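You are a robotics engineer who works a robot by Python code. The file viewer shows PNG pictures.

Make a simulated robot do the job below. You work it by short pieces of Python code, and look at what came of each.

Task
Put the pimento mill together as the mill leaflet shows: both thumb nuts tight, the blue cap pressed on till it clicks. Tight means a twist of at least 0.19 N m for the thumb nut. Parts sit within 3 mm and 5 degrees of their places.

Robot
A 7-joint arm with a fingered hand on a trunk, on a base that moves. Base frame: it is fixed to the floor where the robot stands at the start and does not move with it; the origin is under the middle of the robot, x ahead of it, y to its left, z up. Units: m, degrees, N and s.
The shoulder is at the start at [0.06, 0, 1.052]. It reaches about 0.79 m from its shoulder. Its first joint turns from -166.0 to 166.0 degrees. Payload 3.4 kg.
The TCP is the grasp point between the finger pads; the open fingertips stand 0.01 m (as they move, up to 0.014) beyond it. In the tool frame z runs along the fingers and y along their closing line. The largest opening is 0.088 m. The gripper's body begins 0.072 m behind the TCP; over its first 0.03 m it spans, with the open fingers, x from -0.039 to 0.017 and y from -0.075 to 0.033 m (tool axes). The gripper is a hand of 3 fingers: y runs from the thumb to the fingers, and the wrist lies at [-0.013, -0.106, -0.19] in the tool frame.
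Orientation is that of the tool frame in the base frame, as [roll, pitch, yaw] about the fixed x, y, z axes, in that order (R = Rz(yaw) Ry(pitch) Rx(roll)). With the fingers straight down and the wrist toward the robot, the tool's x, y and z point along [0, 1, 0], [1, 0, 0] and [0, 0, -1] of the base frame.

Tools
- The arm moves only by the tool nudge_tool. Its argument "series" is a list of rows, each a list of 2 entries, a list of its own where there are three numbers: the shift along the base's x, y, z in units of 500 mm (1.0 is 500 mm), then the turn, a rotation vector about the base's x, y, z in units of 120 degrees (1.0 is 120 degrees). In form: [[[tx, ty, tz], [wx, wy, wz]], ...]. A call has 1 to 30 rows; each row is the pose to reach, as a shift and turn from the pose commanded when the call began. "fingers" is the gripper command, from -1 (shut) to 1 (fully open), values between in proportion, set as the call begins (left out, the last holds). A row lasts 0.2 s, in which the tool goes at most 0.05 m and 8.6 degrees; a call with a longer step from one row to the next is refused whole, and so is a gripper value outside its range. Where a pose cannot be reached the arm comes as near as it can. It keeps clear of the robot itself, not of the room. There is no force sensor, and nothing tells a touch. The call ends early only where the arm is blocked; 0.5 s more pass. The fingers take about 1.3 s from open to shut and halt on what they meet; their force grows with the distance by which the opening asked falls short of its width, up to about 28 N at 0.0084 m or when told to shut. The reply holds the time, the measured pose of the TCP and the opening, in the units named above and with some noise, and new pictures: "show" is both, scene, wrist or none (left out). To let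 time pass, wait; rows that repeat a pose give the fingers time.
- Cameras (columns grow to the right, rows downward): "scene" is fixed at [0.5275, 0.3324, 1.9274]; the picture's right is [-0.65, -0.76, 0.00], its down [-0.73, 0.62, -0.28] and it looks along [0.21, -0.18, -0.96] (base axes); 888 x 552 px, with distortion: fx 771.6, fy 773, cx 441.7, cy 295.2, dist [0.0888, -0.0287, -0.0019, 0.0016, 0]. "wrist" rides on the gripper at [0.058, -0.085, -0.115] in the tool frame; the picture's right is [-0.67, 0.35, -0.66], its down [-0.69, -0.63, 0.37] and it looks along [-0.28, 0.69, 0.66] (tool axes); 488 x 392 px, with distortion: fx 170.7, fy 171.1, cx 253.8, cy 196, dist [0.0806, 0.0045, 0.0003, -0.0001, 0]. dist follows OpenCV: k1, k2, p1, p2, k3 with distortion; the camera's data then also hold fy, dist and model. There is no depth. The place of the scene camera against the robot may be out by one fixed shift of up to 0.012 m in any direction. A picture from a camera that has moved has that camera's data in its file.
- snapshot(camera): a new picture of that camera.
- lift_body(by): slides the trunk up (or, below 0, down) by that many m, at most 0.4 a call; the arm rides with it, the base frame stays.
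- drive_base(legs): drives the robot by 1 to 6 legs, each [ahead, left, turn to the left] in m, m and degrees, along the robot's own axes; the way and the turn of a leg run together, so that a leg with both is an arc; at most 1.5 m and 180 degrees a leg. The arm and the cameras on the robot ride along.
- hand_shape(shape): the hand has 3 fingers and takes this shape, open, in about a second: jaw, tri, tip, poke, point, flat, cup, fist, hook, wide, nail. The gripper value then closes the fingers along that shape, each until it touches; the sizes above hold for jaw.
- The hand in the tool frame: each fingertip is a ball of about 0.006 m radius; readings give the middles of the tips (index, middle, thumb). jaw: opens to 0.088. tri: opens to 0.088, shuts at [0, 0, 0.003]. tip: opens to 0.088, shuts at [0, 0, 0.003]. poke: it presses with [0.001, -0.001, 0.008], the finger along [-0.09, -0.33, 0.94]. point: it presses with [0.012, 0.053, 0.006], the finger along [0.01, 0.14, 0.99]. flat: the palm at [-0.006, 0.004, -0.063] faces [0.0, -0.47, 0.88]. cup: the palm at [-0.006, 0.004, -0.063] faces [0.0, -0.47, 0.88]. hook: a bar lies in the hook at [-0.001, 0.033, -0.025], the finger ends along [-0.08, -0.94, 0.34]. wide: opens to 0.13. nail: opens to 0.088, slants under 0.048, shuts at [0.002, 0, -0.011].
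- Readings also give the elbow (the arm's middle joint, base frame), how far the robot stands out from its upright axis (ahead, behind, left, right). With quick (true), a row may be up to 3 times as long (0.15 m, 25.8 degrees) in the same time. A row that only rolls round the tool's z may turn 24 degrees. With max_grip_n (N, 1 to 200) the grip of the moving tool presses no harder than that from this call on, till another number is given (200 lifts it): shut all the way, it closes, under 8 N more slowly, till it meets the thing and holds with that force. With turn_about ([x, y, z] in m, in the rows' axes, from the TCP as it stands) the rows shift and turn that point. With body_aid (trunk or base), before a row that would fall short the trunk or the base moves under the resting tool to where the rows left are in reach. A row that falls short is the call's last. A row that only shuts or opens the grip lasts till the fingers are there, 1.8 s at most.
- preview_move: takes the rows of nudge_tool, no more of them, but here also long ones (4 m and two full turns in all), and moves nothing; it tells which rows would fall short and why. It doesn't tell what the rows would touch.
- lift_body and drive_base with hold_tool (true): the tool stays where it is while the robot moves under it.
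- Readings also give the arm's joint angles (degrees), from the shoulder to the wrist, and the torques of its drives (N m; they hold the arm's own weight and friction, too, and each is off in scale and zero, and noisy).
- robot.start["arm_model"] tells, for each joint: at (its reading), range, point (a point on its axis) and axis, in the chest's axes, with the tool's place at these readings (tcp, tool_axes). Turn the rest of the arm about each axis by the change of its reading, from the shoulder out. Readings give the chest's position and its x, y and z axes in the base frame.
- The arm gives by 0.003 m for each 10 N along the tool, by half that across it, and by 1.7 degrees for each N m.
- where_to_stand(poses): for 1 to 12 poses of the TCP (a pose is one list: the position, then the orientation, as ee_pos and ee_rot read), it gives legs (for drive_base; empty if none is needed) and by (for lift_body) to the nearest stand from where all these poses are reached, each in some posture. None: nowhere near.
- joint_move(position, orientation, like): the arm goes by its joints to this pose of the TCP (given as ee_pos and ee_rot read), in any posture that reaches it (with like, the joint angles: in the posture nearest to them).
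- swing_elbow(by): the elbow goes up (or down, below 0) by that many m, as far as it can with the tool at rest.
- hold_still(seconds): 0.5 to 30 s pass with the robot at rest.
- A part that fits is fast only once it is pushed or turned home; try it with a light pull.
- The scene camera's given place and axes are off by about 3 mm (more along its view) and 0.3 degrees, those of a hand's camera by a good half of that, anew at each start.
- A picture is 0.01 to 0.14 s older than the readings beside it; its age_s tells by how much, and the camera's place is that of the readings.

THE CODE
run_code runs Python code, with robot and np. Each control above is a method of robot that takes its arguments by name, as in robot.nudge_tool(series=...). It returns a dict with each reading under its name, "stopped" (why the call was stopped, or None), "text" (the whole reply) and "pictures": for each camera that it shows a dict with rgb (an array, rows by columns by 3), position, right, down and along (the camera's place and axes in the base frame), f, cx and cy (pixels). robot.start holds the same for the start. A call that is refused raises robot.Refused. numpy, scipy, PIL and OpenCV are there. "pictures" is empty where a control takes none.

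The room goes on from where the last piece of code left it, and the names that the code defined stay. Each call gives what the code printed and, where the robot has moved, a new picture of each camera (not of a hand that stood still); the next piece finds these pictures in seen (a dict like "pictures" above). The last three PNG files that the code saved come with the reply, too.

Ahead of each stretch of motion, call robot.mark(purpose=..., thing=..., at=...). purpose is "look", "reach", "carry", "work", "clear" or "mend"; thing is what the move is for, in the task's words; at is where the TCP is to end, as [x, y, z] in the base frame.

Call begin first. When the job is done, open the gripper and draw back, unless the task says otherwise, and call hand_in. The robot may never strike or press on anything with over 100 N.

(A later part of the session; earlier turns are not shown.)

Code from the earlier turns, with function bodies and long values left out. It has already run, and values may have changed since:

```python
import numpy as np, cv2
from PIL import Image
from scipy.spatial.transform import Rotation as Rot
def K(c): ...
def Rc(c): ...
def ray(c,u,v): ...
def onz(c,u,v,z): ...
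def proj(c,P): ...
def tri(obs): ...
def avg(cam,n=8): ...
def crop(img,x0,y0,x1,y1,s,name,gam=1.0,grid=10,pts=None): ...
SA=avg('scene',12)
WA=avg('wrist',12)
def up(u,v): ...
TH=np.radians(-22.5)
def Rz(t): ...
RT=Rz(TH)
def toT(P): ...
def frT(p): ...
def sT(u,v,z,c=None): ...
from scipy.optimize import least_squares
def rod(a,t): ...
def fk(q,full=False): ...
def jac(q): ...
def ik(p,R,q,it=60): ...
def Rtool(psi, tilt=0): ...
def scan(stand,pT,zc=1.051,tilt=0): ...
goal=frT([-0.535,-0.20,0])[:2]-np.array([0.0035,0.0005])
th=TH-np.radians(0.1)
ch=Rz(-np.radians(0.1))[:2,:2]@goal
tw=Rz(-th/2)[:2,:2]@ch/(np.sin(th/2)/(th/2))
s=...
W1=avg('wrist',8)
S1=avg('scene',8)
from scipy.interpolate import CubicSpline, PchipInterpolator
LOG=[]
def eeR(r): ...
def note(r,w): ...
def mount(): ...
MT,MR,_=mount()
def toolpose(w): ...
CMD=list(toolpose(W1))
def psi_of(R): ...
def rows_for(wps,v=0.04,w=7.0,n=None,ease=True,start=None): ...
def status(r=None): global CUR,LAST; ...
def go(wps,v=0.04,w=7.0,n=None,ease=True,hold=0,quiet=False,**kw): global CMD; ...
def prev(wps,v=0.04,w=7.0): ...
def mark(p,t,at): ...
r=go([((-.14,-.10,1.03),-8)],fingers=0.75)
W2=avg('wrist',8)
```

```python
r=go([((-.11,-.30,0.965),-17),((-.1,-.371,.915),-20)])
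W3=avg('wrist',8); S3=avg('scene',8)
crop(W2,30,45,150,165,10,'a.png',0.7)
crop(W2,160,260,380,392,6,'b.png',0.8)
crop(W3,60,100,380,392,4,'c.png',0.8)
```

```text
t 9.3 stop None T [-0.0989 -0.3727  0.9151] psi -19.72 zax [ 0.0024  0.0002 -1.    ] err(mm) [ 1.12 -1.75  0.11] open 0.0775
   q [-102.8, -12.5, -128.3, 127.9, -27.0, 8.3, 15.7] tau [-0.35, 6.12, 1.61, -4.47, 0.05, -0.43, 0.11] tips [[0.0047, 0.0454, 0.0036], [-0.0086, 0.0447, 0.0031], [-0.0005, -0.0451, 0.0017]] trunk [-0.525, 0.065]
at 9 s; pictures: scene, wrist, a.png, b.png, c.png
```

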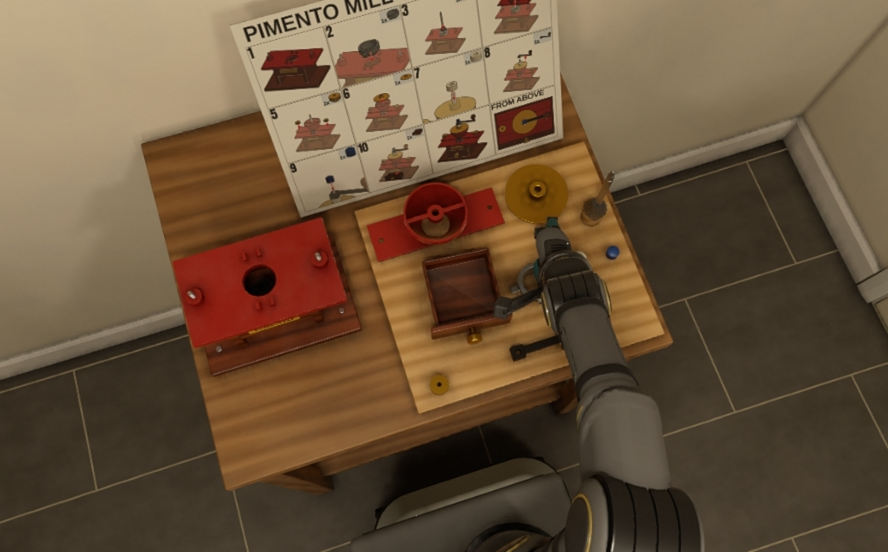

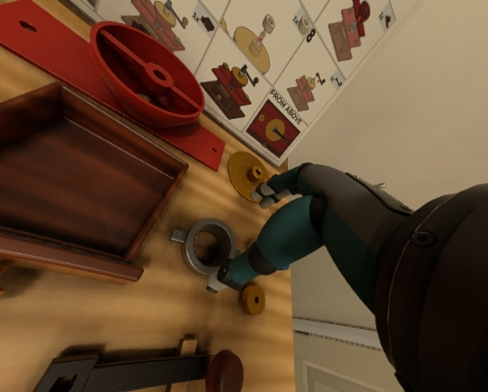

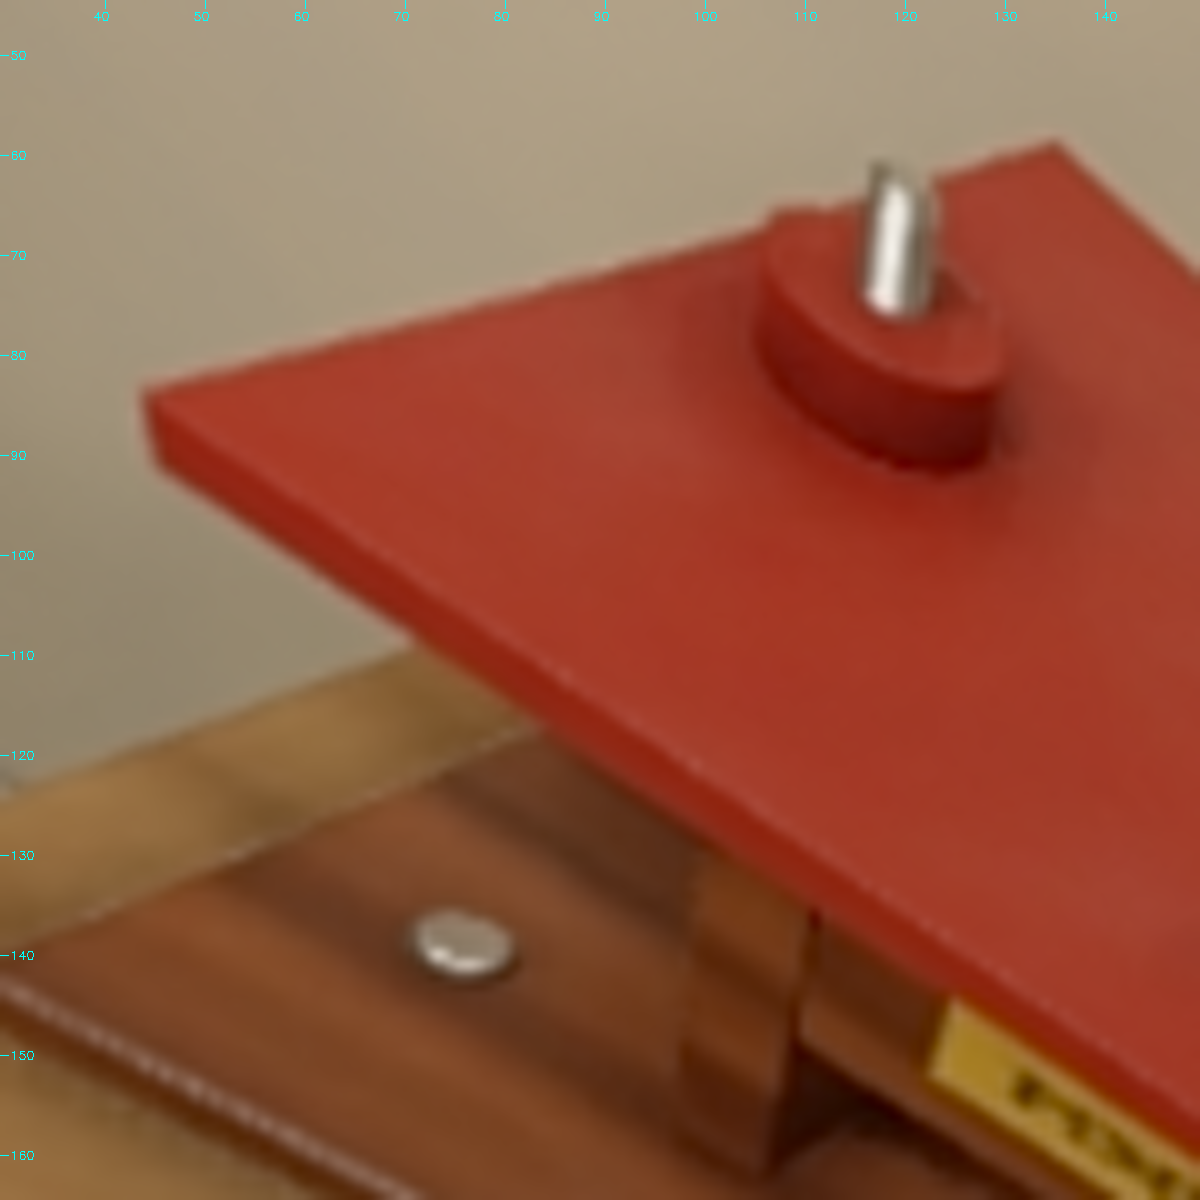

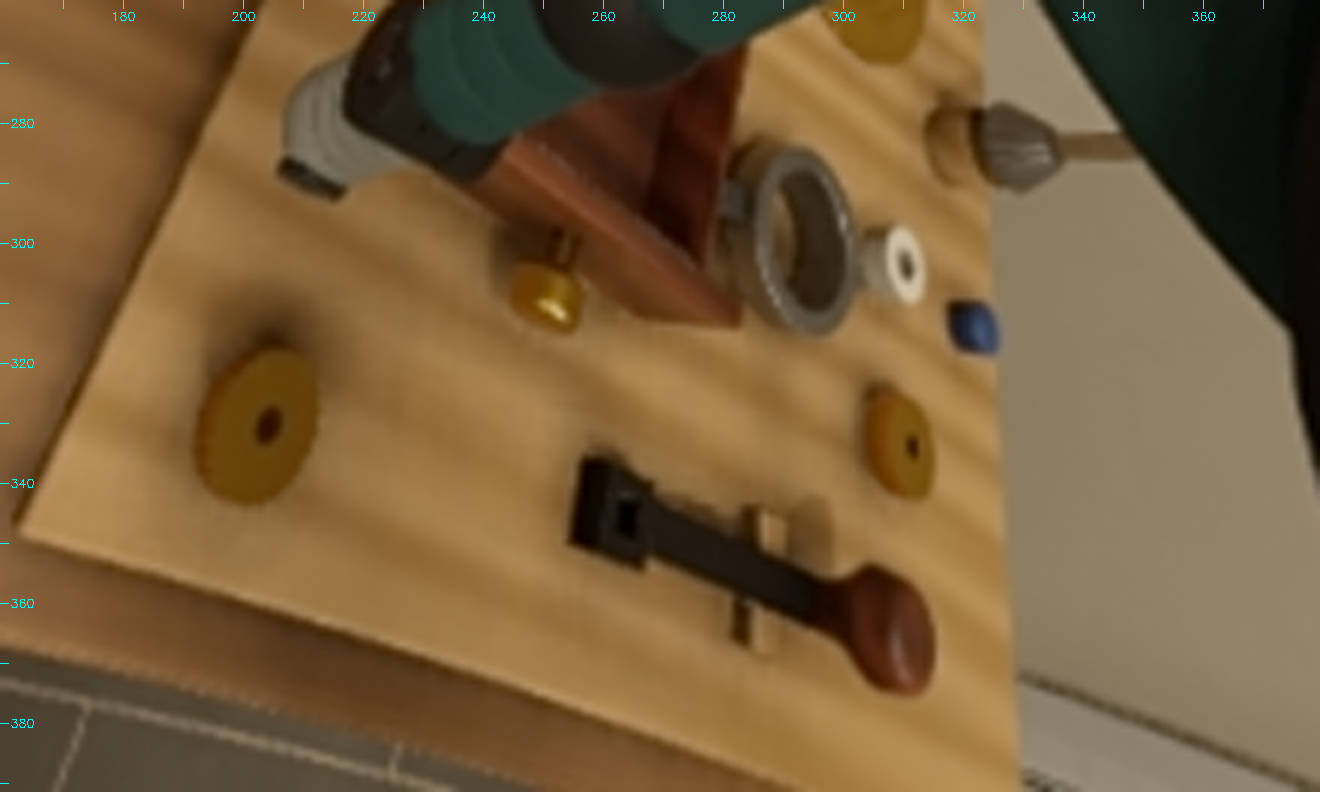

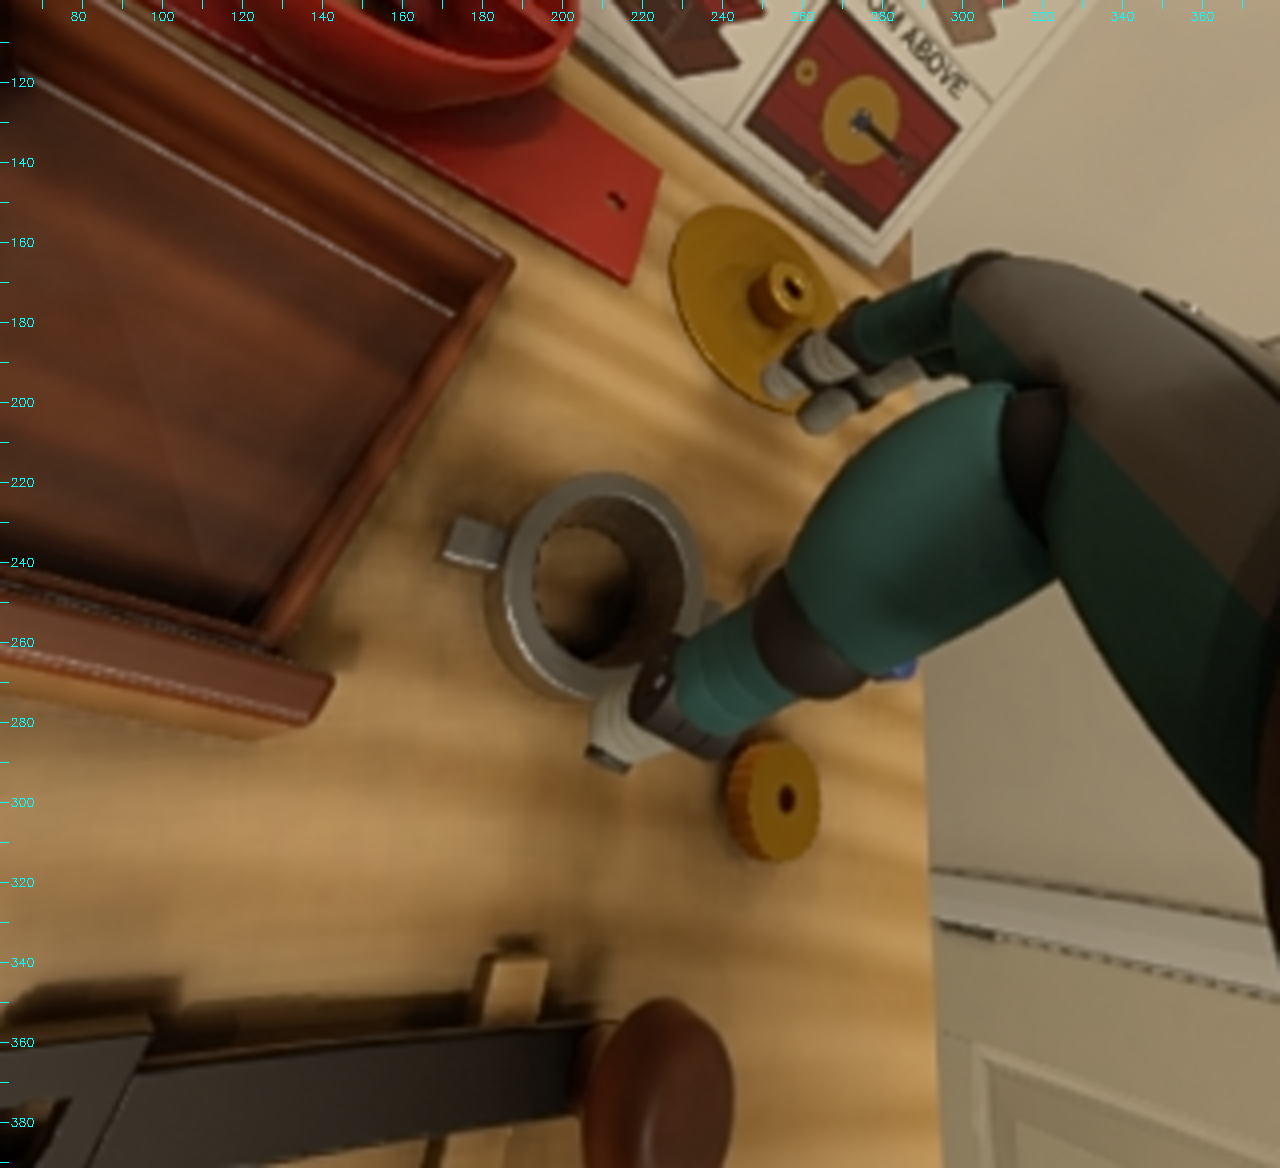

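```python
VW={'S':SA,'WA':WA,'W1':W1,'W2':W2,'W3':W3}
OBS={
'screwL':{'S':(218.4,348.7),'W2':(75.8,138.6),'W1':(214.9,220.5),'WA':(242,128.7)},
'screwR':{'S':(341,310),'W2':(193.4,211.3),'WA':(262.1,165.9)},
'nut1':{'S':(438.7,384),'W2':(204.2,330.3),'W1':(267.2,332.3)},
'nut2':{'S':(592,292.3),'W2':(311.5,333.8),'W3':(256.2,299.3),'W1':(325.2,350.5)},
'spacer':{'S':(578.1,258.5),'W2':(310.4,303.6),'W1':(324.3,328.6)},
'hopR':{'S':(489,206.8),'W3':(213.6,149.5)},
'hopL':{'S':(380.7,240),'W2':(241.6,203)},
'lidhub':{'S':(537.2,188.8),'W3':(257.8,171.3),'W1':(322.8,287.6)},
'rednl':{'S':(193.2,346.2),'W2':(43.8,83.7),'W1':(223.7,212),'WA':(250.7,113.0)},
'redfl':{'S':(172.1,260.8),'W2':(135,58.4),'W1':(244.2,182)},
'redfr':{'S':(321.5,217.1),'W2':(243,158.3),'WA':(289.5,154.2)},
'c1':{'S':(366,225),'W2':(240.7,191)},'c2':{'S':(377.7,261.5),'W2':(232,210)},
'c3':{'S':(504.3,222.5),'W3':(216.5,170)},'c4':{'S':(491.2,187),'W3':(224.8,142.3)},
'traynl':{'S':(419,412.8),'W2':(162.7,347),'W1':(249,337),'WA':(243.8,190)},
'leafbr':{'S':(563,138),'W3':(278.5,166),'W1':(330,279.3)},
'tablefl':{'S':(141.5,143.5),'W2':(181.7,62.5),'W1':(248,154.5)},
'crankhole':{'S':(517.3,352),'W2':(264.2,345.3)},
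}
def camc(c,x):
    d=dict(c); R=Rc(c)
    if c['f']>500: R2=Rot.from_rotvec(x[3:6]).as_matrix()@R; d['position']=c['position']+x[0:3]
    else: R2=R@Rot.from_rotvec(x[9:12]).as_matrix(); d['position']=c['position']+R@MR.T@x[6:9]
    d['right'],d['down'],d['along']=R2.T; return d
SIG=np.r_[[.008]*3,[.005]*3,[.002]*3,[.003]*3]
names=list(OBS)
X0=np.r_[np.zeros(12),np.concatenate([tri([(VW[v],*uv) for v,uv in OBS[n].items()])[0] for n in names])]
def res(X):
    cs={k:camc(v,X) for k,v in VW.items()}; out=[X[:12]/SIG]
    for i,n in enumerate(names):
        for v,uv in OBS[n].items(): out.append((proj(cs[v],X[12+3*i:15+3*i])[0]-uv)/0.3)
    return np.concatenate(out)
sol=least_squares(res,X0,loss='soft_l1',x_scale=0.001); X=sol.x; CX=X[:12].copy()
sd=np.sqrt(np.diag(np.linalg.inv(sol.jac.T@sol.jac)))
print(CX*1000); print(sd[:12]*1000)
cs={k:camc(v,X) for k,v in VW.items()}
for i,n in enumerate(names):
    P=X[12+3*i:15+3*i]; print(n,toT(P),{v:np.round(proj(cs[v],P)[0]-uv,1).tolist() for v,uv in OBS[n].items()})
print(mount())
```

```text
[-6.6204  9.7639 -0.1704 -5.0777  0.6112  2.9613 -0.8742 -1.4925 -0.0382 -0.6389 -1.7641 -0.1043]
[4.1419 4.697  2.874  3.9911 3.751  1.6531 1.7158 1.7928 1.9459 1.4678 1.386  1.5769]
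screwL [-0.0621  0.091   0.8526] {'S': [0.3, -0.3], 'W2': [-0.2, -0.1], 'W1': [-0.0, -0.1], 'WA': [0.0, 0.1]}
screwR [-0.0602 -0.0884  0.8511] {'S': [0.4, 0.0], 'W2': [-0.2, -0.3], 'WA': [0.1, -0.2]}
nut1 [-0.2079 -0.1884  0.8643] {'S': [-0.0, 0.3], 'W2': [0.2, -0.1], 'W1': [-0.1, -0.0]}
nut2 [-0.1483 -0.4381  0.8638] {'S': [0.0, 0.0], 'W2': [0.4, -0.2], 'W3': [-0.0, 0.1], 'W1': [-0.4, 0.1]}
spacer [-0.0938 -0.4382  0.8602] {'S': [0.1, 0.2], 'W2': [0.3, -0.4], 'W1': [-0.1, -0.0]}
hopR [ 0.0254 -0.3425  0.8534] {'S': [0.2, -0.0], 'W3': [-0.1, -0.1]}
hopL [ 0.0245 -0.173   0.8529] {'S': [0.1, 0.1], 'W2': [-0.0, -0.2]}
lidhub [ 0.0262 -0.4172  0.866 ] {'S': [-0.0, -0.2], 'W3': [-0.3, 0.0], 'W1': [0.5, 0.4]}
rednl [-0.0724  0.1053  0.9314] {'S': [-0.1, 0.0], 'W2': [-0.1, 0.3], 'W1': [1.0, -1.0], 'WA': [0.1, -0.1]}
redfl [0.0505 0.1056 0.9327] {'S': [-0.1, 0.0], 'W2': [0.1, 0.0], 'W1': [-0.0, 0.1]}
redfr [ 0.0512 -0.1015  0.933 ] {'S': [-0.2, 0.0], 'W2': [0.2, 0.1], 'WA': [0.0, 0.5]}
c1 [ 0.0543 -0.1591  0.8514] {'S': [0.1, 0.1], 'W2': [-0.1, -0.4]}
c2 [-0.0048 -0.1594  0.8486] {'S': [0.1, 0.1], 'W2': [-0.0, -0.3]}
c3 [-0.0048 -0.3559  0.8525] {'S': [-0.1, 0.0], 'W3': [0.1, 0.1]}
c4 [ 0.0555 -0.3562  0.8515] {'S': [0.1, -0.0], 'W3': [-0.1, -0.1]}
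traynl [-0.2342 -0.1503  0.8466] {'S': [-0.6, -0.1], 'W2': [0.3, 0.3], 'W1': [-0.2, -0.1], 'WA': [-0.2, 0.3]}
leafbr [ 0.1007 -0.4877  0.8469] {'S': [-0.3, -0.1], 'W3': [0.4, 0.2], 'W1': [-0.5, 0.3]}
tablefl [0.2907 0.1305 0.8376] {'S': [-0.1, 0.0], 'W2': [0.1, 0.1], 'W1': [0.0, 0.2]}
crankhole [-0.1977 -0.3077  0.8627] {'S': [-0.0, -0.1], 'W2': [-0.1, 0.1]}
(array([ 0.0573, -0.0862, -0.1157]), array([[-0.67  , -0.6852, -0.2855],
       [ 0.348 , -0.6297,  0.6946],
       [-0.6557,  0.366 ,  0.6603]]), array([0.0007, 0.0005, 0.0008]))
at 9 s; pictures: none, as the robot has not moved
```

```python
from scipy.ndimage import map_coordinates, gaussian_filter, gaussian_filter1d
from matplotlib.path import Path as MPath
```

```text
Traceback (most recent call last):
  File "code13", line 3, in <module>
    from matplotlib.path import Path as MPath
ModuleNotFoundError: No module named 'matplotlib'
at 9 s; pictures: none, as the robot has not moved
```

```python
from scipy.ndimage import map_coordinates, gaussian_filter, gaussian_filter1d
def fproj(c,P):
    q=(np.atleast_2d(P)-c['position'])@np.stack([c['right'],c['down'],c['along']],1)
    x=q[:,0]/q[:,2];y=q[:,1]/q[:,2];r2=x*x+y*y;k1,k2,p1,p2,_=c['dist'];s=1+k1*r2+k2*r2*r2
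    return np.c_[c['f']*(x*s+2*p1*x*y+p2*(r2+2*x*x))+c['cx'],c['fy']*(y*s+p1*(r2+2*y*y)+2*p2*x*y)+c['cy']]
def pT(c,P): return fproj(c,frT(P))
def cc(c): return camc(c,CX)
def circ(C,r,a0=0,a1=360,n=40):
    t=np.radians(np.linspace(a0,a1,n)); return np.c_[C[0]+r*np.cos(t),C[1]+r*np.sin(t),np.full(n,C[2])]
def line(p,q,n=20,m=0.08):
    t=np.linspace(m,1-m,n)[:,None]; return np.array(p)*(1-t)+np.array(q)*t
def azv(c,C,r=0):
    d=toT(c['position'])-np.array(C); az=np.degrees(np.arctan2(d[1],d[0])); return az,np.degrees(np.arccos(min(1,r/np.hypot(d[0],d[1]))))
def near(c,C,r,n=20,m=5):
    az,h=azv(c,C,r); return circ(C,r,az-h+m,az+h-m,n)
def far(c,C,r,n=20,m=5):
    az,h=azv(c,C,r); return circ(C,r,az+h+m,az+360-h-m,n)
def side(c,C,r,z0,z1,sg,n=8):
    az,h=azv(c,C,r); t=np.radians(az+sg*h); x,y=C[0]+r*np.cos(t),C[1]+r*np.sin(t); return line((x,y,z0),(x,y,z1),n,0.15)
HANDPOLY=np.array([(203,292),(206,272),(220,258),(245,240),(257,215),(247,198),(252,183),(297,160),(340,165),(488,180),(488,392),(380,392),(372,320),(324,249),(272,276),(240,293),(215,302)],np.float32)
def inpoly(poly,uv): return np.array([cv2.pointPolygonTest(np.array(poly,np.float32),(float(u),float(v)),False)>=0 for u,v in uv])
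def findedge(c,uv,rng,minG=4,ch=None):
    t=np.gradient(uv,axis=0); t/=np.linalg.norm(t,axis=1)[:,None]+1e-12; nrm=np.c_[-t[:,1],t[:,0]]
    s=np.arange(-rng-1.5,rng+1.51,0.1); img=c['rgb']
    if '_sp' not in c:
        from scipy.ndimage import spline_filter
        c['_sp']=[spline_filter(img[...,k].astype(float),3) for k in range(3)]
    prof=0
    for o in(-0.7,0,0.7):
        XY=uv[:,None,:]+s[None,:,None]*nrm[:,None,:]+o*t[:,None,:]
        prof=prof+np.stack([map_coordinates(c['_sp'][k],[XY[...,1],XY[...,0]],order=3,prefilter=False,mode='nearest') for k in range(3)],-1)/3
    if ch is not None: prof=(prof@np.array(ch,float))[...,None]
    g=np.linalg.norm(gaussian_filter1d(prof,3,axis=1,order=1),axis=2)*10
    inn=np.abs(s)<=rng; gi=np.where(inn[None],g,-1); k=gi.argmax(1); G=g[np.arange(len(k)),k]
    a,b=g[np.arange(len(k)),k-1],g[np.arange(len(k)),k+1]
    ok=(G>minG)&(G>=a)&(G>=b); d=s[k]+0.05*(a-b)/np.minimum(a-2*G+b,-1e-9)*ok
    H,W=img.shape[:2]; ok&=(uv[:,0]>3)&(uv[:,0]<W-4)&(uv[:,1]>3)&(uv[:,1]<H-4)
    return uv+d[:,None]*nrm,nrm,ok,G
class NS(dict):
    __getattr__=dict.__getitem__
def efit(par,items,free=None,cam=False,rngs=(2.5,1.5,1.2),prior=None,extra=None,sig=0.3,verbose=True):
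    # items: (view, fn(p,c)->pts, opts)
    global CX,FITPTS
    free=list(free or par); par=NS(par); pr0=dict(par)
    def unpack(x):
        p=NS(par); p.update(zip(free,x[:len(free)])); return p,(x[len(free):] if cam else CX)
    x=np.r_[[par[k] for k in free],CX if cam else []]
    views={id(it[0]):it[0] for it in items}
    for rng in rngs:
        p,cx=unpack(x); cs={k:camc(v,cx) for k,v in views.items()}; E=[]
        for it in items:
            v,fn=it[:2]; o=it[2] if len(it)>2 else {}
            uv=pT(cs[id(v)],fn(p,cs[id(v)])); e,n,ok,G=findedge(v,uv,rng,o.get('minG',4),o.get('ch'))
            for poly in v.get('mask',[HANDPOLY] if v['f']<500 else [])+o.get('mask',[]): ok&=~inpoly(poly,uv)
            sp=np.linalg.norm(np.gradient(uv,axis=0),axis=1)
            E.append((e,n,ok,np.sqrt(np.minimum(1,sp/2.5))*o.get('w',1)))
        def rs(x,sep=False):
            p,cx=unpack(x); cs={k:camc(v,cx) for k,v in views.items()}; out=[]
            for it,(e,n,ok,w) in zip(items,E):
                d=((pT(cs[id(it[0])],it[1](p,cs[id(it[0])]))-e)*n).sum(1)
                out.append(d[ok] if sep else (d*w)[ok]/sig)
            if sep: return out
            if cam: out.append(cx/SIG)
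            out.append(np.array([(p[k]-pr0[k])/((prior or {}).get(k,0.02)) for k in free]))
            if extra: out.append(extra(p,cx))
            return np.concatenate(out)
        s=least_squares(rs,x,loss='soft_l1',x_scale=1e-3,diff_step=None,max_nfev=30); x=s.x
    p,cx=unpack(x); sd=np.sqrt(np.diag(np.linalg.pinv(s.jac.T@s.jac)))
    if cam: CX=np.array(cx); print('CX',CX*1000,'\n sd',sd[len(free):]*1000)
    if verbose:
        print(' '.join('%s=%.4f(%.2f)'%(k,p[k],sd[i]*1000) for i,k in enumerate(free)))
        print('res',' '.join('%d:%d/%.2f/%.2f'%(i,len(d),d.mean(),d.std()) for i,d in enumerate(rs(x,True)) if len(d)))
    FITPTS=[(it[0],pT(camc(it[0],cx),it[1](p,camc(it[0],cx))),e[0][e[2]]) for it,e in zip(items,E)]
    return p
def show(v,name,box=None,s=None,gam=0.75,curves=None,pad=12):
    cur=[m for vv,m,e in FITPTS if vv is v] if curves is None else [pT(cc(v),q) for q in curves]
    eds=[e for vv,m,e in FITPTS if vv is v] if curves is None else []
    H,W=v['rgb'].shape[:2]
    if box is None:
        A=np.vstack(cur); box=(max(0,int(A[:,0].min()-pad)),max(0,int(A[:,1].min()-pad)),min(W,int(A[:,0].max()+pad)),min(H,int(A[:,1].max()+pad)))
    s=s or max(1,min(14,int(1100/max(box[2]-box[0],box[3]-box[1]))))
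    a=crop(v,*box,s,None,gam)
    f=lambda m:np.round((np.clip(m,-2000,2000)-[box[0],box[1]]+.5)*s).astype(np.int32)
    for m in cur:
        for q in f(m): cv2.circle(a,tuple(map(int,q)),1,(0,255,0),-1)
    for e in eds:
        for q in f(e): cv2.circle(a,tuple(map(int,q)),1,(255,0,255),-1)
    if name: Image.fromarray(a).save(name)
    return a
def tile(ims,name):
    h=max(i.shape[0] for i in ims); Image.fromarray(np.hstack([np.pad(i,((0,h-i.shape[0]),(0,4),(0,0))) for i in ims])).save(name)
def M(p,a,l,z): return (p.ma+a*np.cos(p.mt)-l*np.sin(p.mt),p.ml+a*np.sin(p.mt)+l*np.cos(p.mt),z)
PAR=dict(ma=-0.0105,ml=0.002,mt=0.0,zr=0.933,ha=0.062,hl=0.1035,tk=0.006,rh=0.022,sl=0.085,rb=0.0115,hb=0.016,
  ra=-0.1095,rl=-0.3685,rz=0.866,ro=0.028,ri=0.021,zt=0.848,
  n1a=-0.2079,n1l=-0.1884,n2a=-0.1483,n2l=-0.4381,nz=0.862,nr=0.013,
  la=0.026,ll=-0.4172,lz=0.851,lr=0.047,
  pa=0.025,pl=-0.2578,pt=0.0,pz=0.852,pw=0.030,ph=0.0985,hz=0.897,hr=0.045)
def Hp(p,a,l,z): return (p.pa+a*np.cos(p.pt)-l*np.sin(p.pt),p.pl+a*np.sin(p.pt)+l*np.cos(p.pt),z)
def mill_items(v,edges='lfrn',hole=True,boss=(1,-1)):
    it=[]
    if 'l' in edges: it.append((v,lambda p,c:line(M(p,-p.ha,p.hl,p.zr),M(p,p.ha,p.hl,p.zr),30)))
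    if 'f' in edges: it.append((v,lambda p,c:line(M(p,p.ha,-p.hl,p.zr),M(p,p.ha,p.hl,p.zr),40)))
    if 'r' in edges: it.append((v,lambda p,c:line(M(p,-p.ha,-p.hl,p.zr),M(p,p.ha,-p.hl,p.zr),30)))
    if 'n' in edges: it.append((v,lambda p,c:line(M(p,-p.ha,-p.hl,p.zr-p.tk),M(p,-p.ha,p.hl,p.zr-p.tk),40)))
    if hole: it.append((v,lambda p,c:near(c,M(p,0,0,p.zr),p.rh,25,20))); it.append((v,lambda p,c:far(c,M(p,0,0,p.zr-p.tk),p.rh,25,30)))
    for sg in boss:
        it.append((v,lambda p,c,sg=sg:near(c,M(p,0,sg*p.sl,p.zr+p.hb),p.rb,15,25)))
    return it
ITEMS=mill_items(SA,'lfn')+mill_items(W2)+mill_items(W1,'l',False,(1,))
for v in (SA,W2,W3):
    ITEMS+=[(v,lambda p,c:far(c,(p.ra,p.rl,p.rz),p.ro,30,15)),(v,lambda p,c:near(c,(p.ra,p.rl,p.rz),p.ri,30,15))]
    ITEMS+=[(v,lambda p,c:far(c,(p.n2a,p.n2l,p.nz),p.nr,20,10))]
for v in (SA,W1,W2): ITEMS+=[(v,lambda p,c:far(c,(p.n1a,p.n1l,p.nz),p.nr,20,10))]
for v in (SA,W3):
    ITEMS+=[(v,lambda p,c:far(c,(p.la,p.ll,p.lz),p.lr,40,10)),(v,lambda p,c:far(c,Hp(p,0,0,p.hz),p.hr,40,20))]
    ITEMS+=[(v,lambda p,c:line(Hp(p,p.pw,-p.ph,p.pz),Hp(p,-p.pw,-p.ph,p.pz),15)),(v,lambda p,c:line(Hp(p,p.pw,-p.ph,p.pz),Hp(p,p.pw,-0.06,p.pz),10))]
for v in (SA,W2):
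    ITEMS+=[(v,lambda p,c:line(Hp(p,p.pw,p.ph,p.pz),Hp(p,-p.pw,p.ph,p.pz),15)),(v,lambda p,c:line(Hp(p,p.pw,p.ph,p.pz),Hp(p,p.pw,0.07,p.pz),10))]
def ptres(p,cx):
    cs={k:camc(v,cx) for k,v in VW.items()}; out=[]
    for n in ['screwL','screwR','nut1','nut2','spacer','hopR','hopL','lidhub','tablefl','crankhole']:
        A=np.zeros((3,3));b=np.zeros(3)
        for v in OBS[n]:
            c=cs[v]; d=np.stack([c['right'],c['down'],c['along']],1)@UND[n,v]; Mx=(np.eye(3)-np.outer(d,d))*(c['f']/DIS[n,v])**2; A+=Mx;b+=Mx@c['position']
        P=np.linalg.solve(A,b)
        for v,uv in OBS[n].items(): out.append((fproj(cs[v],P)[0]-uv)/0.3)
    return np.concatenate(out)
UND={(n,v):Rc(VW[v]).T@ray(VW[v],*uv) for n in OBS for v,uv in OBS[n].items()}
DIS={(n,v):np.linalg.norm(X[12+3*names.index(n):15+3*names.index(n)]-VW[v]['position']) for n in OBS for v in OBS[n]}
P=efit(PAR,ITEMS,cam=True,extra=ptres,prior={'mt':.05,'pt':.05})
show(W2,'a.png',(30,45,340,350),4); show(SA,'b.png',(160,150,640,400),3); show(W3,'c.png',(70,0,300,330),4)
```

```text
CX [-5.56    7.0193 -2.954  -4.6286  4.3471  2.2119 -3.8513 -3.4039 -0.6275 -2.5745 -4.0582 -3.1127] 
 sd [3.4873 3.5842 2.6326 2.4373 3.141  1.8815 2.2609 2.3028 2.0201 1.5592 1.4217 1.4894]
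ma=-0.0132(2.40) ml=-0.0012(2.67) mt=0.0074(1.83) zr=0.9313(2.09) ha=0.0620(0.15) hl=0.1047(0.19) tk=-0.0001(0.41) rh=0.0222(0.13) sl=0.0851(0.23) rb=0.0111(0.22) hb=0.0147(0.38) ra=-0.1104(2.03) rl=-0.3722(2.67) rz=0.8613(2.16) ro=0.0287(0.25) ri=0.0202(0.29) zt=0.8480(20.00) n1a=-0.2107(2.02) n1l=-0.1919(2.44) n2a=-0.1513(1.91) n2l=-0.4402(2.66) nz=0.8635(2.13) nr=0.0139(0.14) la=0.0226(2.17) ll=-0.4199(2.86) lz=0.8505(2.11) lr=0.0477(0.20) pa=0.0219(2.23) pl=-0.2605(2.78) pt=0.0065(2.23) pz=0.8516(2.10) pw=0.0297(0.35) ph=0.0986(0.17) hz=0.8970(2.07) hr=0.0460(0.16)
res 0:30/0.39/0.29 1:40/0.11/0.09 2:29/0.05/0.46 3:25/0.03/0.28 4:24/-0.03/0.25 5:15/-0.14/0.42 6:15/0.04/0.16 7:30/-0.16/0.29 8:40/-0.09/0.06 9:30/0.13/0.29 10:40/0.08/0.07 11:25/0.19/0.10 12:25/-0.33/0.20 13:15/0.06/0.32 14:15/0.07/0.19 15:27/-0.14/0.39 16:15/0.44/0.26 17:25/-0.05/0.54 18:30/-0.41/0.25 19:17/-0.20/0.45 20:24/-0.14/0.59 21:26/-0.24/0.43 22:20/0.05/0.30 23:9/0.36/0.73 24:28/0.32/0.50 25:20/-0.03/0.31 26:20/-0.10/0.33 27:20/-0.19/0.14 28:18/0.22/0.42 29:40/0.01/0.09 30:38/-0.01/0.20 31:15/0.05/0.08 32:10/0.09/0.10 33:24/-0.02/0.09 34:33/0.04/0.19 35:15/0.04/0.09 36:10/-0.12/0.04 37:15/0.29/0.16 38:10/0.06/0.07 39:15/-0.91/0.08 40:8/-0.25/0.03
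at 9 s; pictures: a.png, b.png, c.png
```

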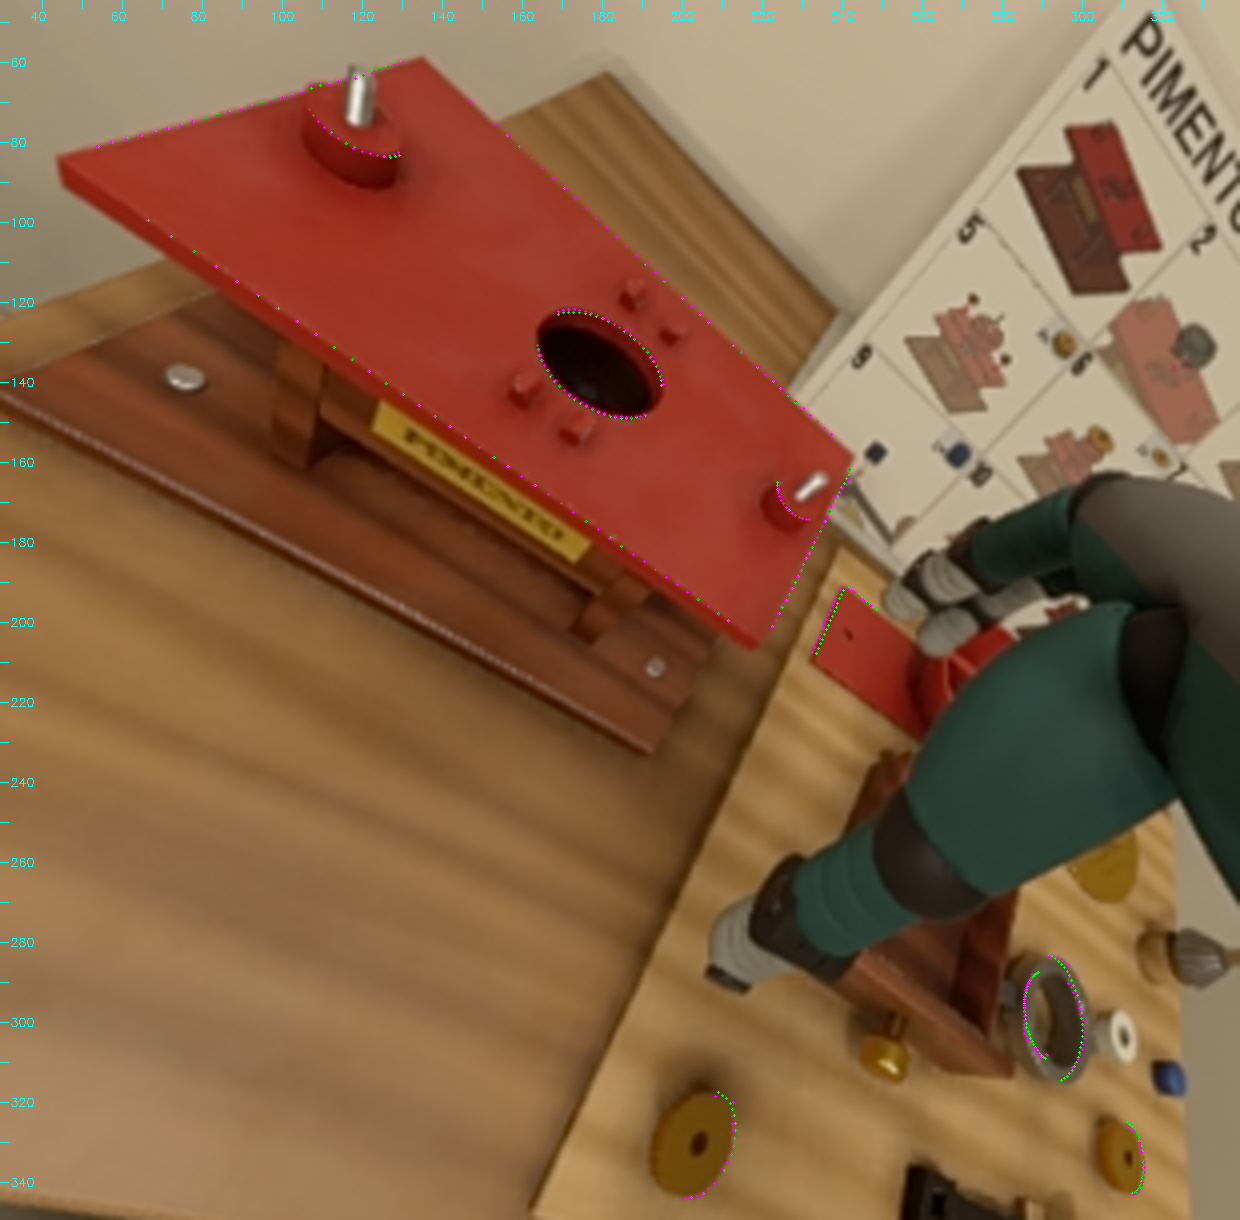

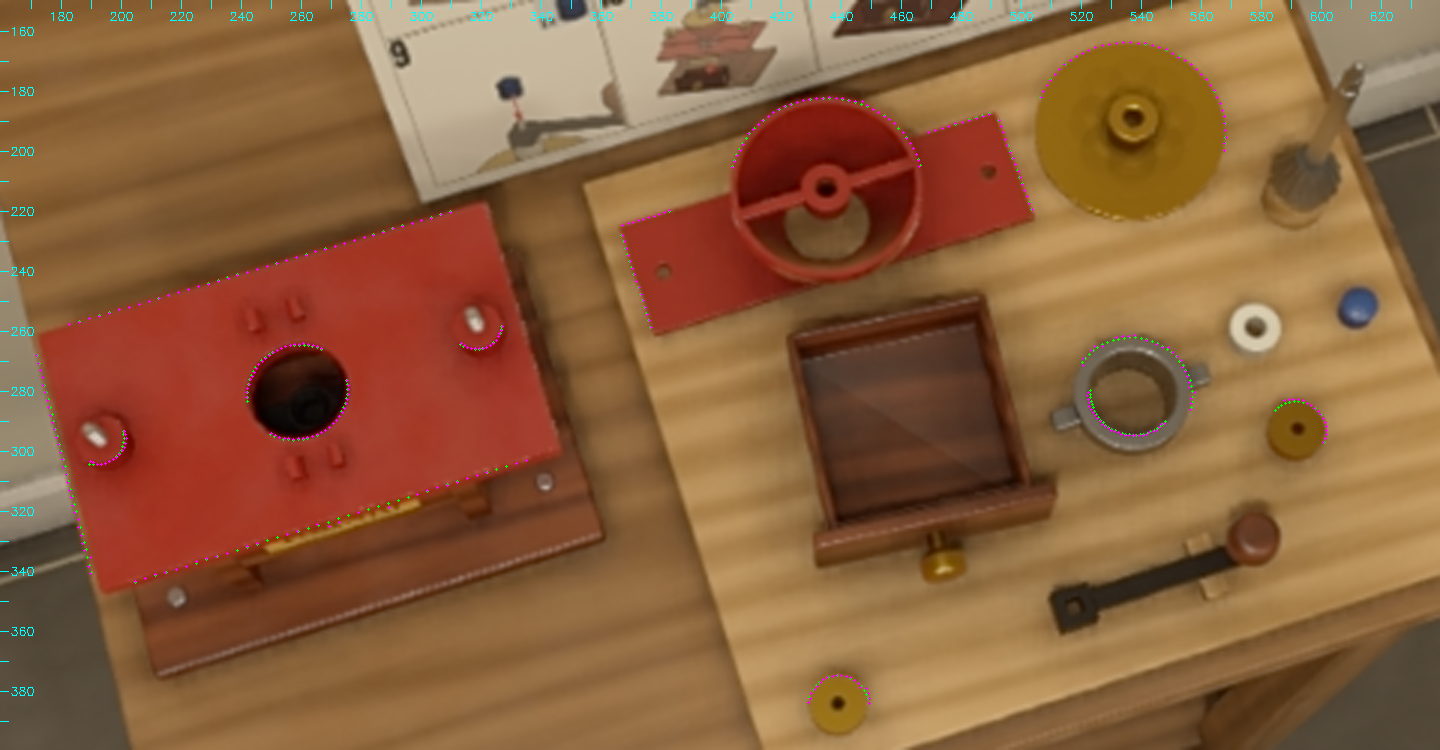

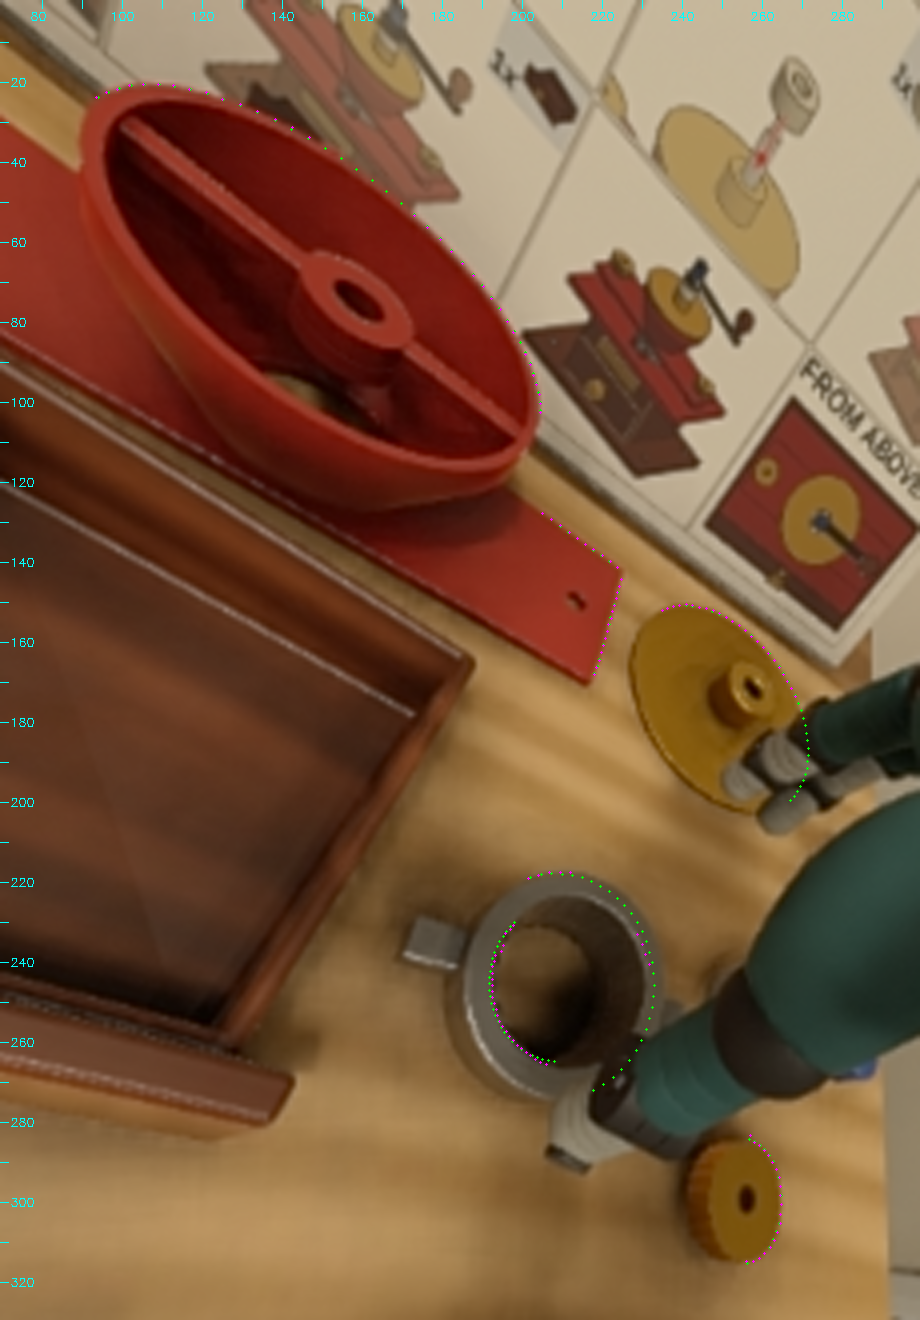

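```python
def ball(c,C,r,n=30):
    d=toT(c['position'])-C; d/=np.linalg.norm(d); u=np.cross(d,[0,0,1.]);u/=np.linalg.norm(u);w=np.cross(d,u); t=np.linspace(0,2*np.pi,n)[:,None]
    return C+r*(np.cos(t)*u+np.sin(t)*w)
def tipsT(w,r):
    p,R=toolpose(w); return [toT(p+R@np.array(t)) for t in r['fingertips']]
MT,MR,_=mount()
ims=[]
keep=CX.copy()
for cx in (np.zeros(12),keep):
    CX=cx
    cur=[ball(cc(W3),t,0.006) for t in tipsT(W3,LAST)]
    ims.append(np.vstack([show(W3,None,(240,175,285,215),14,curves=cur),show(W3,None,(195,265,240,305),14,curves=cur)]))
CX=keep
tile(ims,'a.png')
crop(W3,160,205,250,290,12,'b.png',0.7)
```

```text
at 9 s; pictures: a.png, b.png
```

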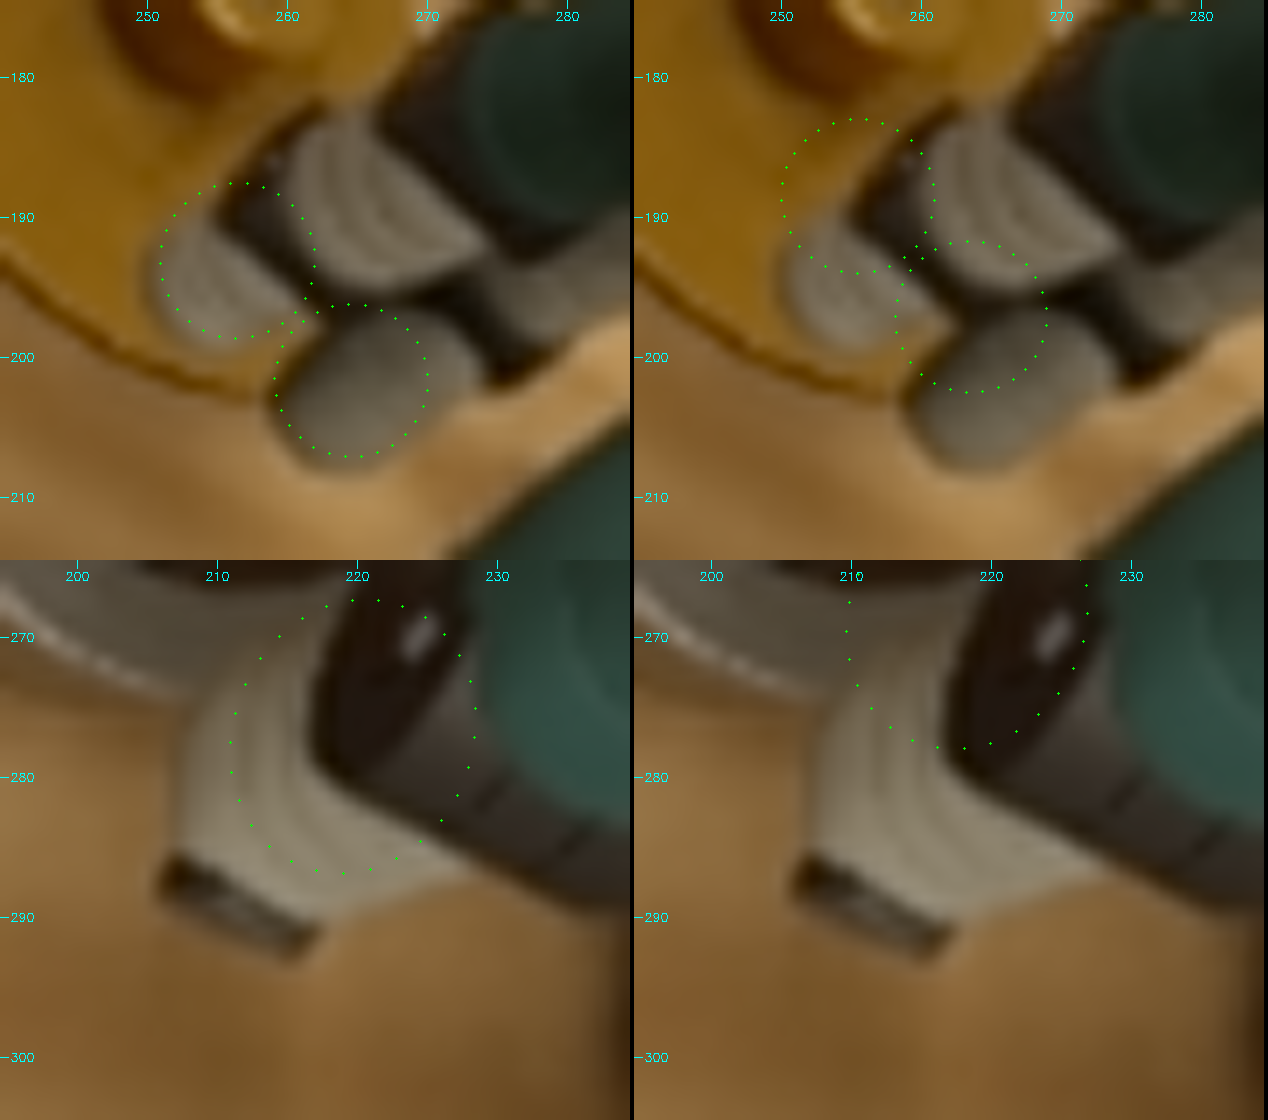

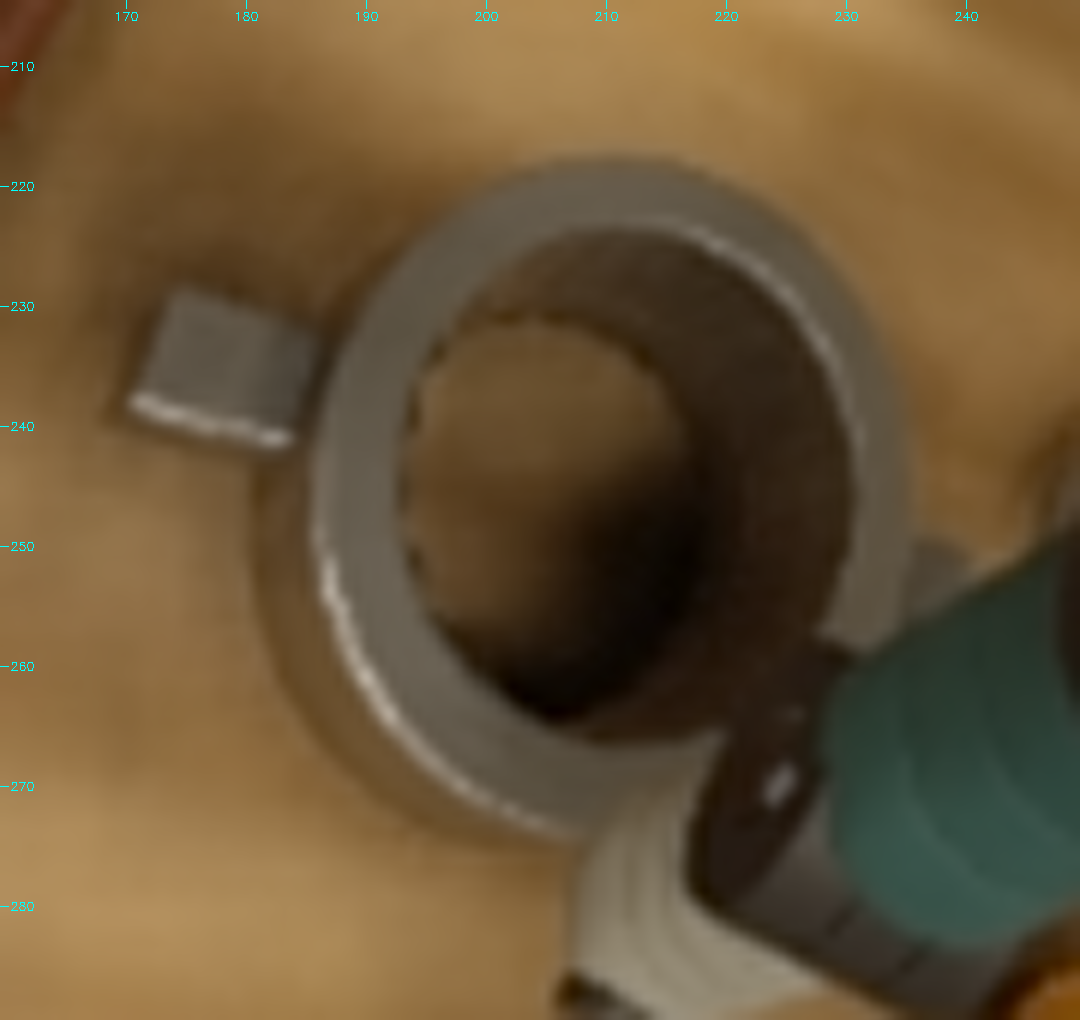

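```python
R3=LAST
def tipres(p,cx):
    c=camc(W3,cx); t=tipsT(W3,R3)
    return np.r_[((pT(c,np.array(t[:2]))-[[255.5,193.7],[264.1,202.6]])/0.5).ravel(), ((pT(c,t[2])[0]-[217.5,279.5])/2.0)]
def ex1(p,cx): return np.r_[ptres(p,cx),tipres(p,cx)]
CX=X[:12].copy(); CX[6:9]=0
ITEMS=mill_items(SA,'f',True)+mill_items(W2,'lfr')+[(W2,lambda p,c:line(M(p,-p.ha,-p.hl,p.zr-p.tk2),M(p,-p.ha,p.hl,p.zr-p.tk2),40)),(SA,lambda p,c:line(M(p,-0.02,p.hl,p.zr),M(p,p.ha,p.hl,p.zr),20))]
ITEMS+=[(W1,lambda p,c:line(M(p,p.ha,p.hl,p.zr),M(p,p.ha,0.06,p.zr),10))]
for v in (SA,W2,W3):
    ITEMS+=[(v,lambda p,c:far(c,(p.ra,p.rl,p.rz),p.ro,30,15)),(v,lambda p,c:far(c,(p.ra,p.rl,p.rz),p.ri,30,15))]
    ITEMS+=[(v,lambda p,c:far(c,(p.n2a,p.n2l,p.nz),p.nr,20,10))]
for v in (SA,W1,W2): ITEMS+=[(v,lambda p,c:far(c,(p.n1a,p.n1l,p.nz),p.nr,20,10))]
for v in (SA,W3):
    ITEMS+=[(v,lambda p,c:far(c,(p.la,p.ll,p.lz),p.lr,40,10)),(v,lambda p,c:far(c,Hp(p,0,0,p.hz),p.hr,40,20))]
    ITEMS+=[(v,lambda p,c:line(Hp(p,p.pw,-p.ph,p.pz),Hp(p,-p.pw,-p.ph,p.pz),15)),(v,lambda p,c:line(Hp(p,p.pw,-p.ph,p.pz),Hp(p,p.pw,-0.06,p.pz),10))]
for v in (SA,W2):
    ITEMS+=[(v,lambda p,c:line(Hp(p,p.pw,p.ph,p.pz),Hp(p,p.pw,0.07,p.pz),10))]
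ITEMS+=[(SA,lambda p,c:line(Hp(p,p.pw,p.ph,p.pz),Hp(p,-p.pw,p.ph,p.pz),15))]
CX=X[:12].copy()
PAR.update(tk=0.0,tk2=0.006,rz=0.866,ro=0.028,ri=0.0225,ra=-0.1093,rl=-0.369)
P=efit(PAR,ITEMS,free=[k for k in PAR if k not in('tk','zt')],cam=True,extra=ex1,prior={'mt':.05,'pt':.05},rngs=(2,1.5,1.2,1.0))
show(W3,'a.png',(160,205,280,320),9)
```

```text
CX [ 5.7435  7.0188  2.9104 -3.4232  9.9253  0.3474 -0.0932  0.7865 -1.3192 -1.6205 -1.9981 -3.6618] 
 sd [3.6882 3.2001 1.9853 2.7736 3.5743 1.3308 0.5999 1.2804 1.2485 1.0263 1.3871 1.3803]
ma=-0.0065(1.43) ml=0.0018(0.88) mt=0.0078(1.29) zr=0.9312(1.49) ha=0.0618(0.16) hl=0.1051(0.26) rh=0.0223(0.08) sl=0.0856(0.26) rb=0.0110(0.24) hb=0.0139(0.38) ra=-0.1069(1.10) rl=-0.3690(1.06) rz=0.8706(1.48) ro=0.0281(0.20) ri=0.0211(0.19) n1a=-0.2055(1.13) n1l=-0.1892(0.90) n2a=-0.1459(1.01) n2l=-0.4387(1.15) nz=0.8643(1.47) nr=0.0139(0.14) la=0.0271(1.20) ll=-0.4179(1.15) lz=0.8524(1.42) lr=0.0478(0.19) pa=0.0277(1.23) pl=-0.2584(1.03) pt=0.0046(1.83) pz=0.8535(1.41) pw=0.0288(0.36) ph=0.0986(0.13) hz=0.8977(1.37) hr=0.0460(0.16) tk2=0.0108(0.38)
res 0:40/0.06/0.11 1:25/0.05/0.22 2:25/0.08/0.22 3:15/-0.03/0.46 4:15/0.00/0.10 5:30/-0.10/0.27 6:40/-0.09/0.07 7:30/0.03/0.29 8:25/-0.04/0.11 9:25/-0.14/0.22 10:15/0.08/0.41 11:15/0.11/0.17 12:40/0.01/0.15 13:19/0.40/0.19 14:6/0.65/0.19 15:20/-0.05/0.50 16:30/0.08/0.13 17:18/-0.14/0.33 18:24/0.11/0.23 19:30/0.21/0.34 20:20/0.06/0.27 21:19/-0.01/0.13 22:21/-0.13/0.18 23:19/0.02/0.19 24:20/-0.07/0.32 25:20/-0.23/0.15 26:16/0.16/0.23 27:40/0.01/0.10 28:39/-0.01/0.19 29:15/0.03/0.10 30:10/0.04/0.09 31:24/-0.02/0.12 32:33/0.01/0.16 33:15/-0.03/0.09 34:10/-0.04/0.04 35:10/0.07/0.08 36:8/-0.32/0.02 37:15/0.01/0.15
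at 9 s; pictures: a.png
```

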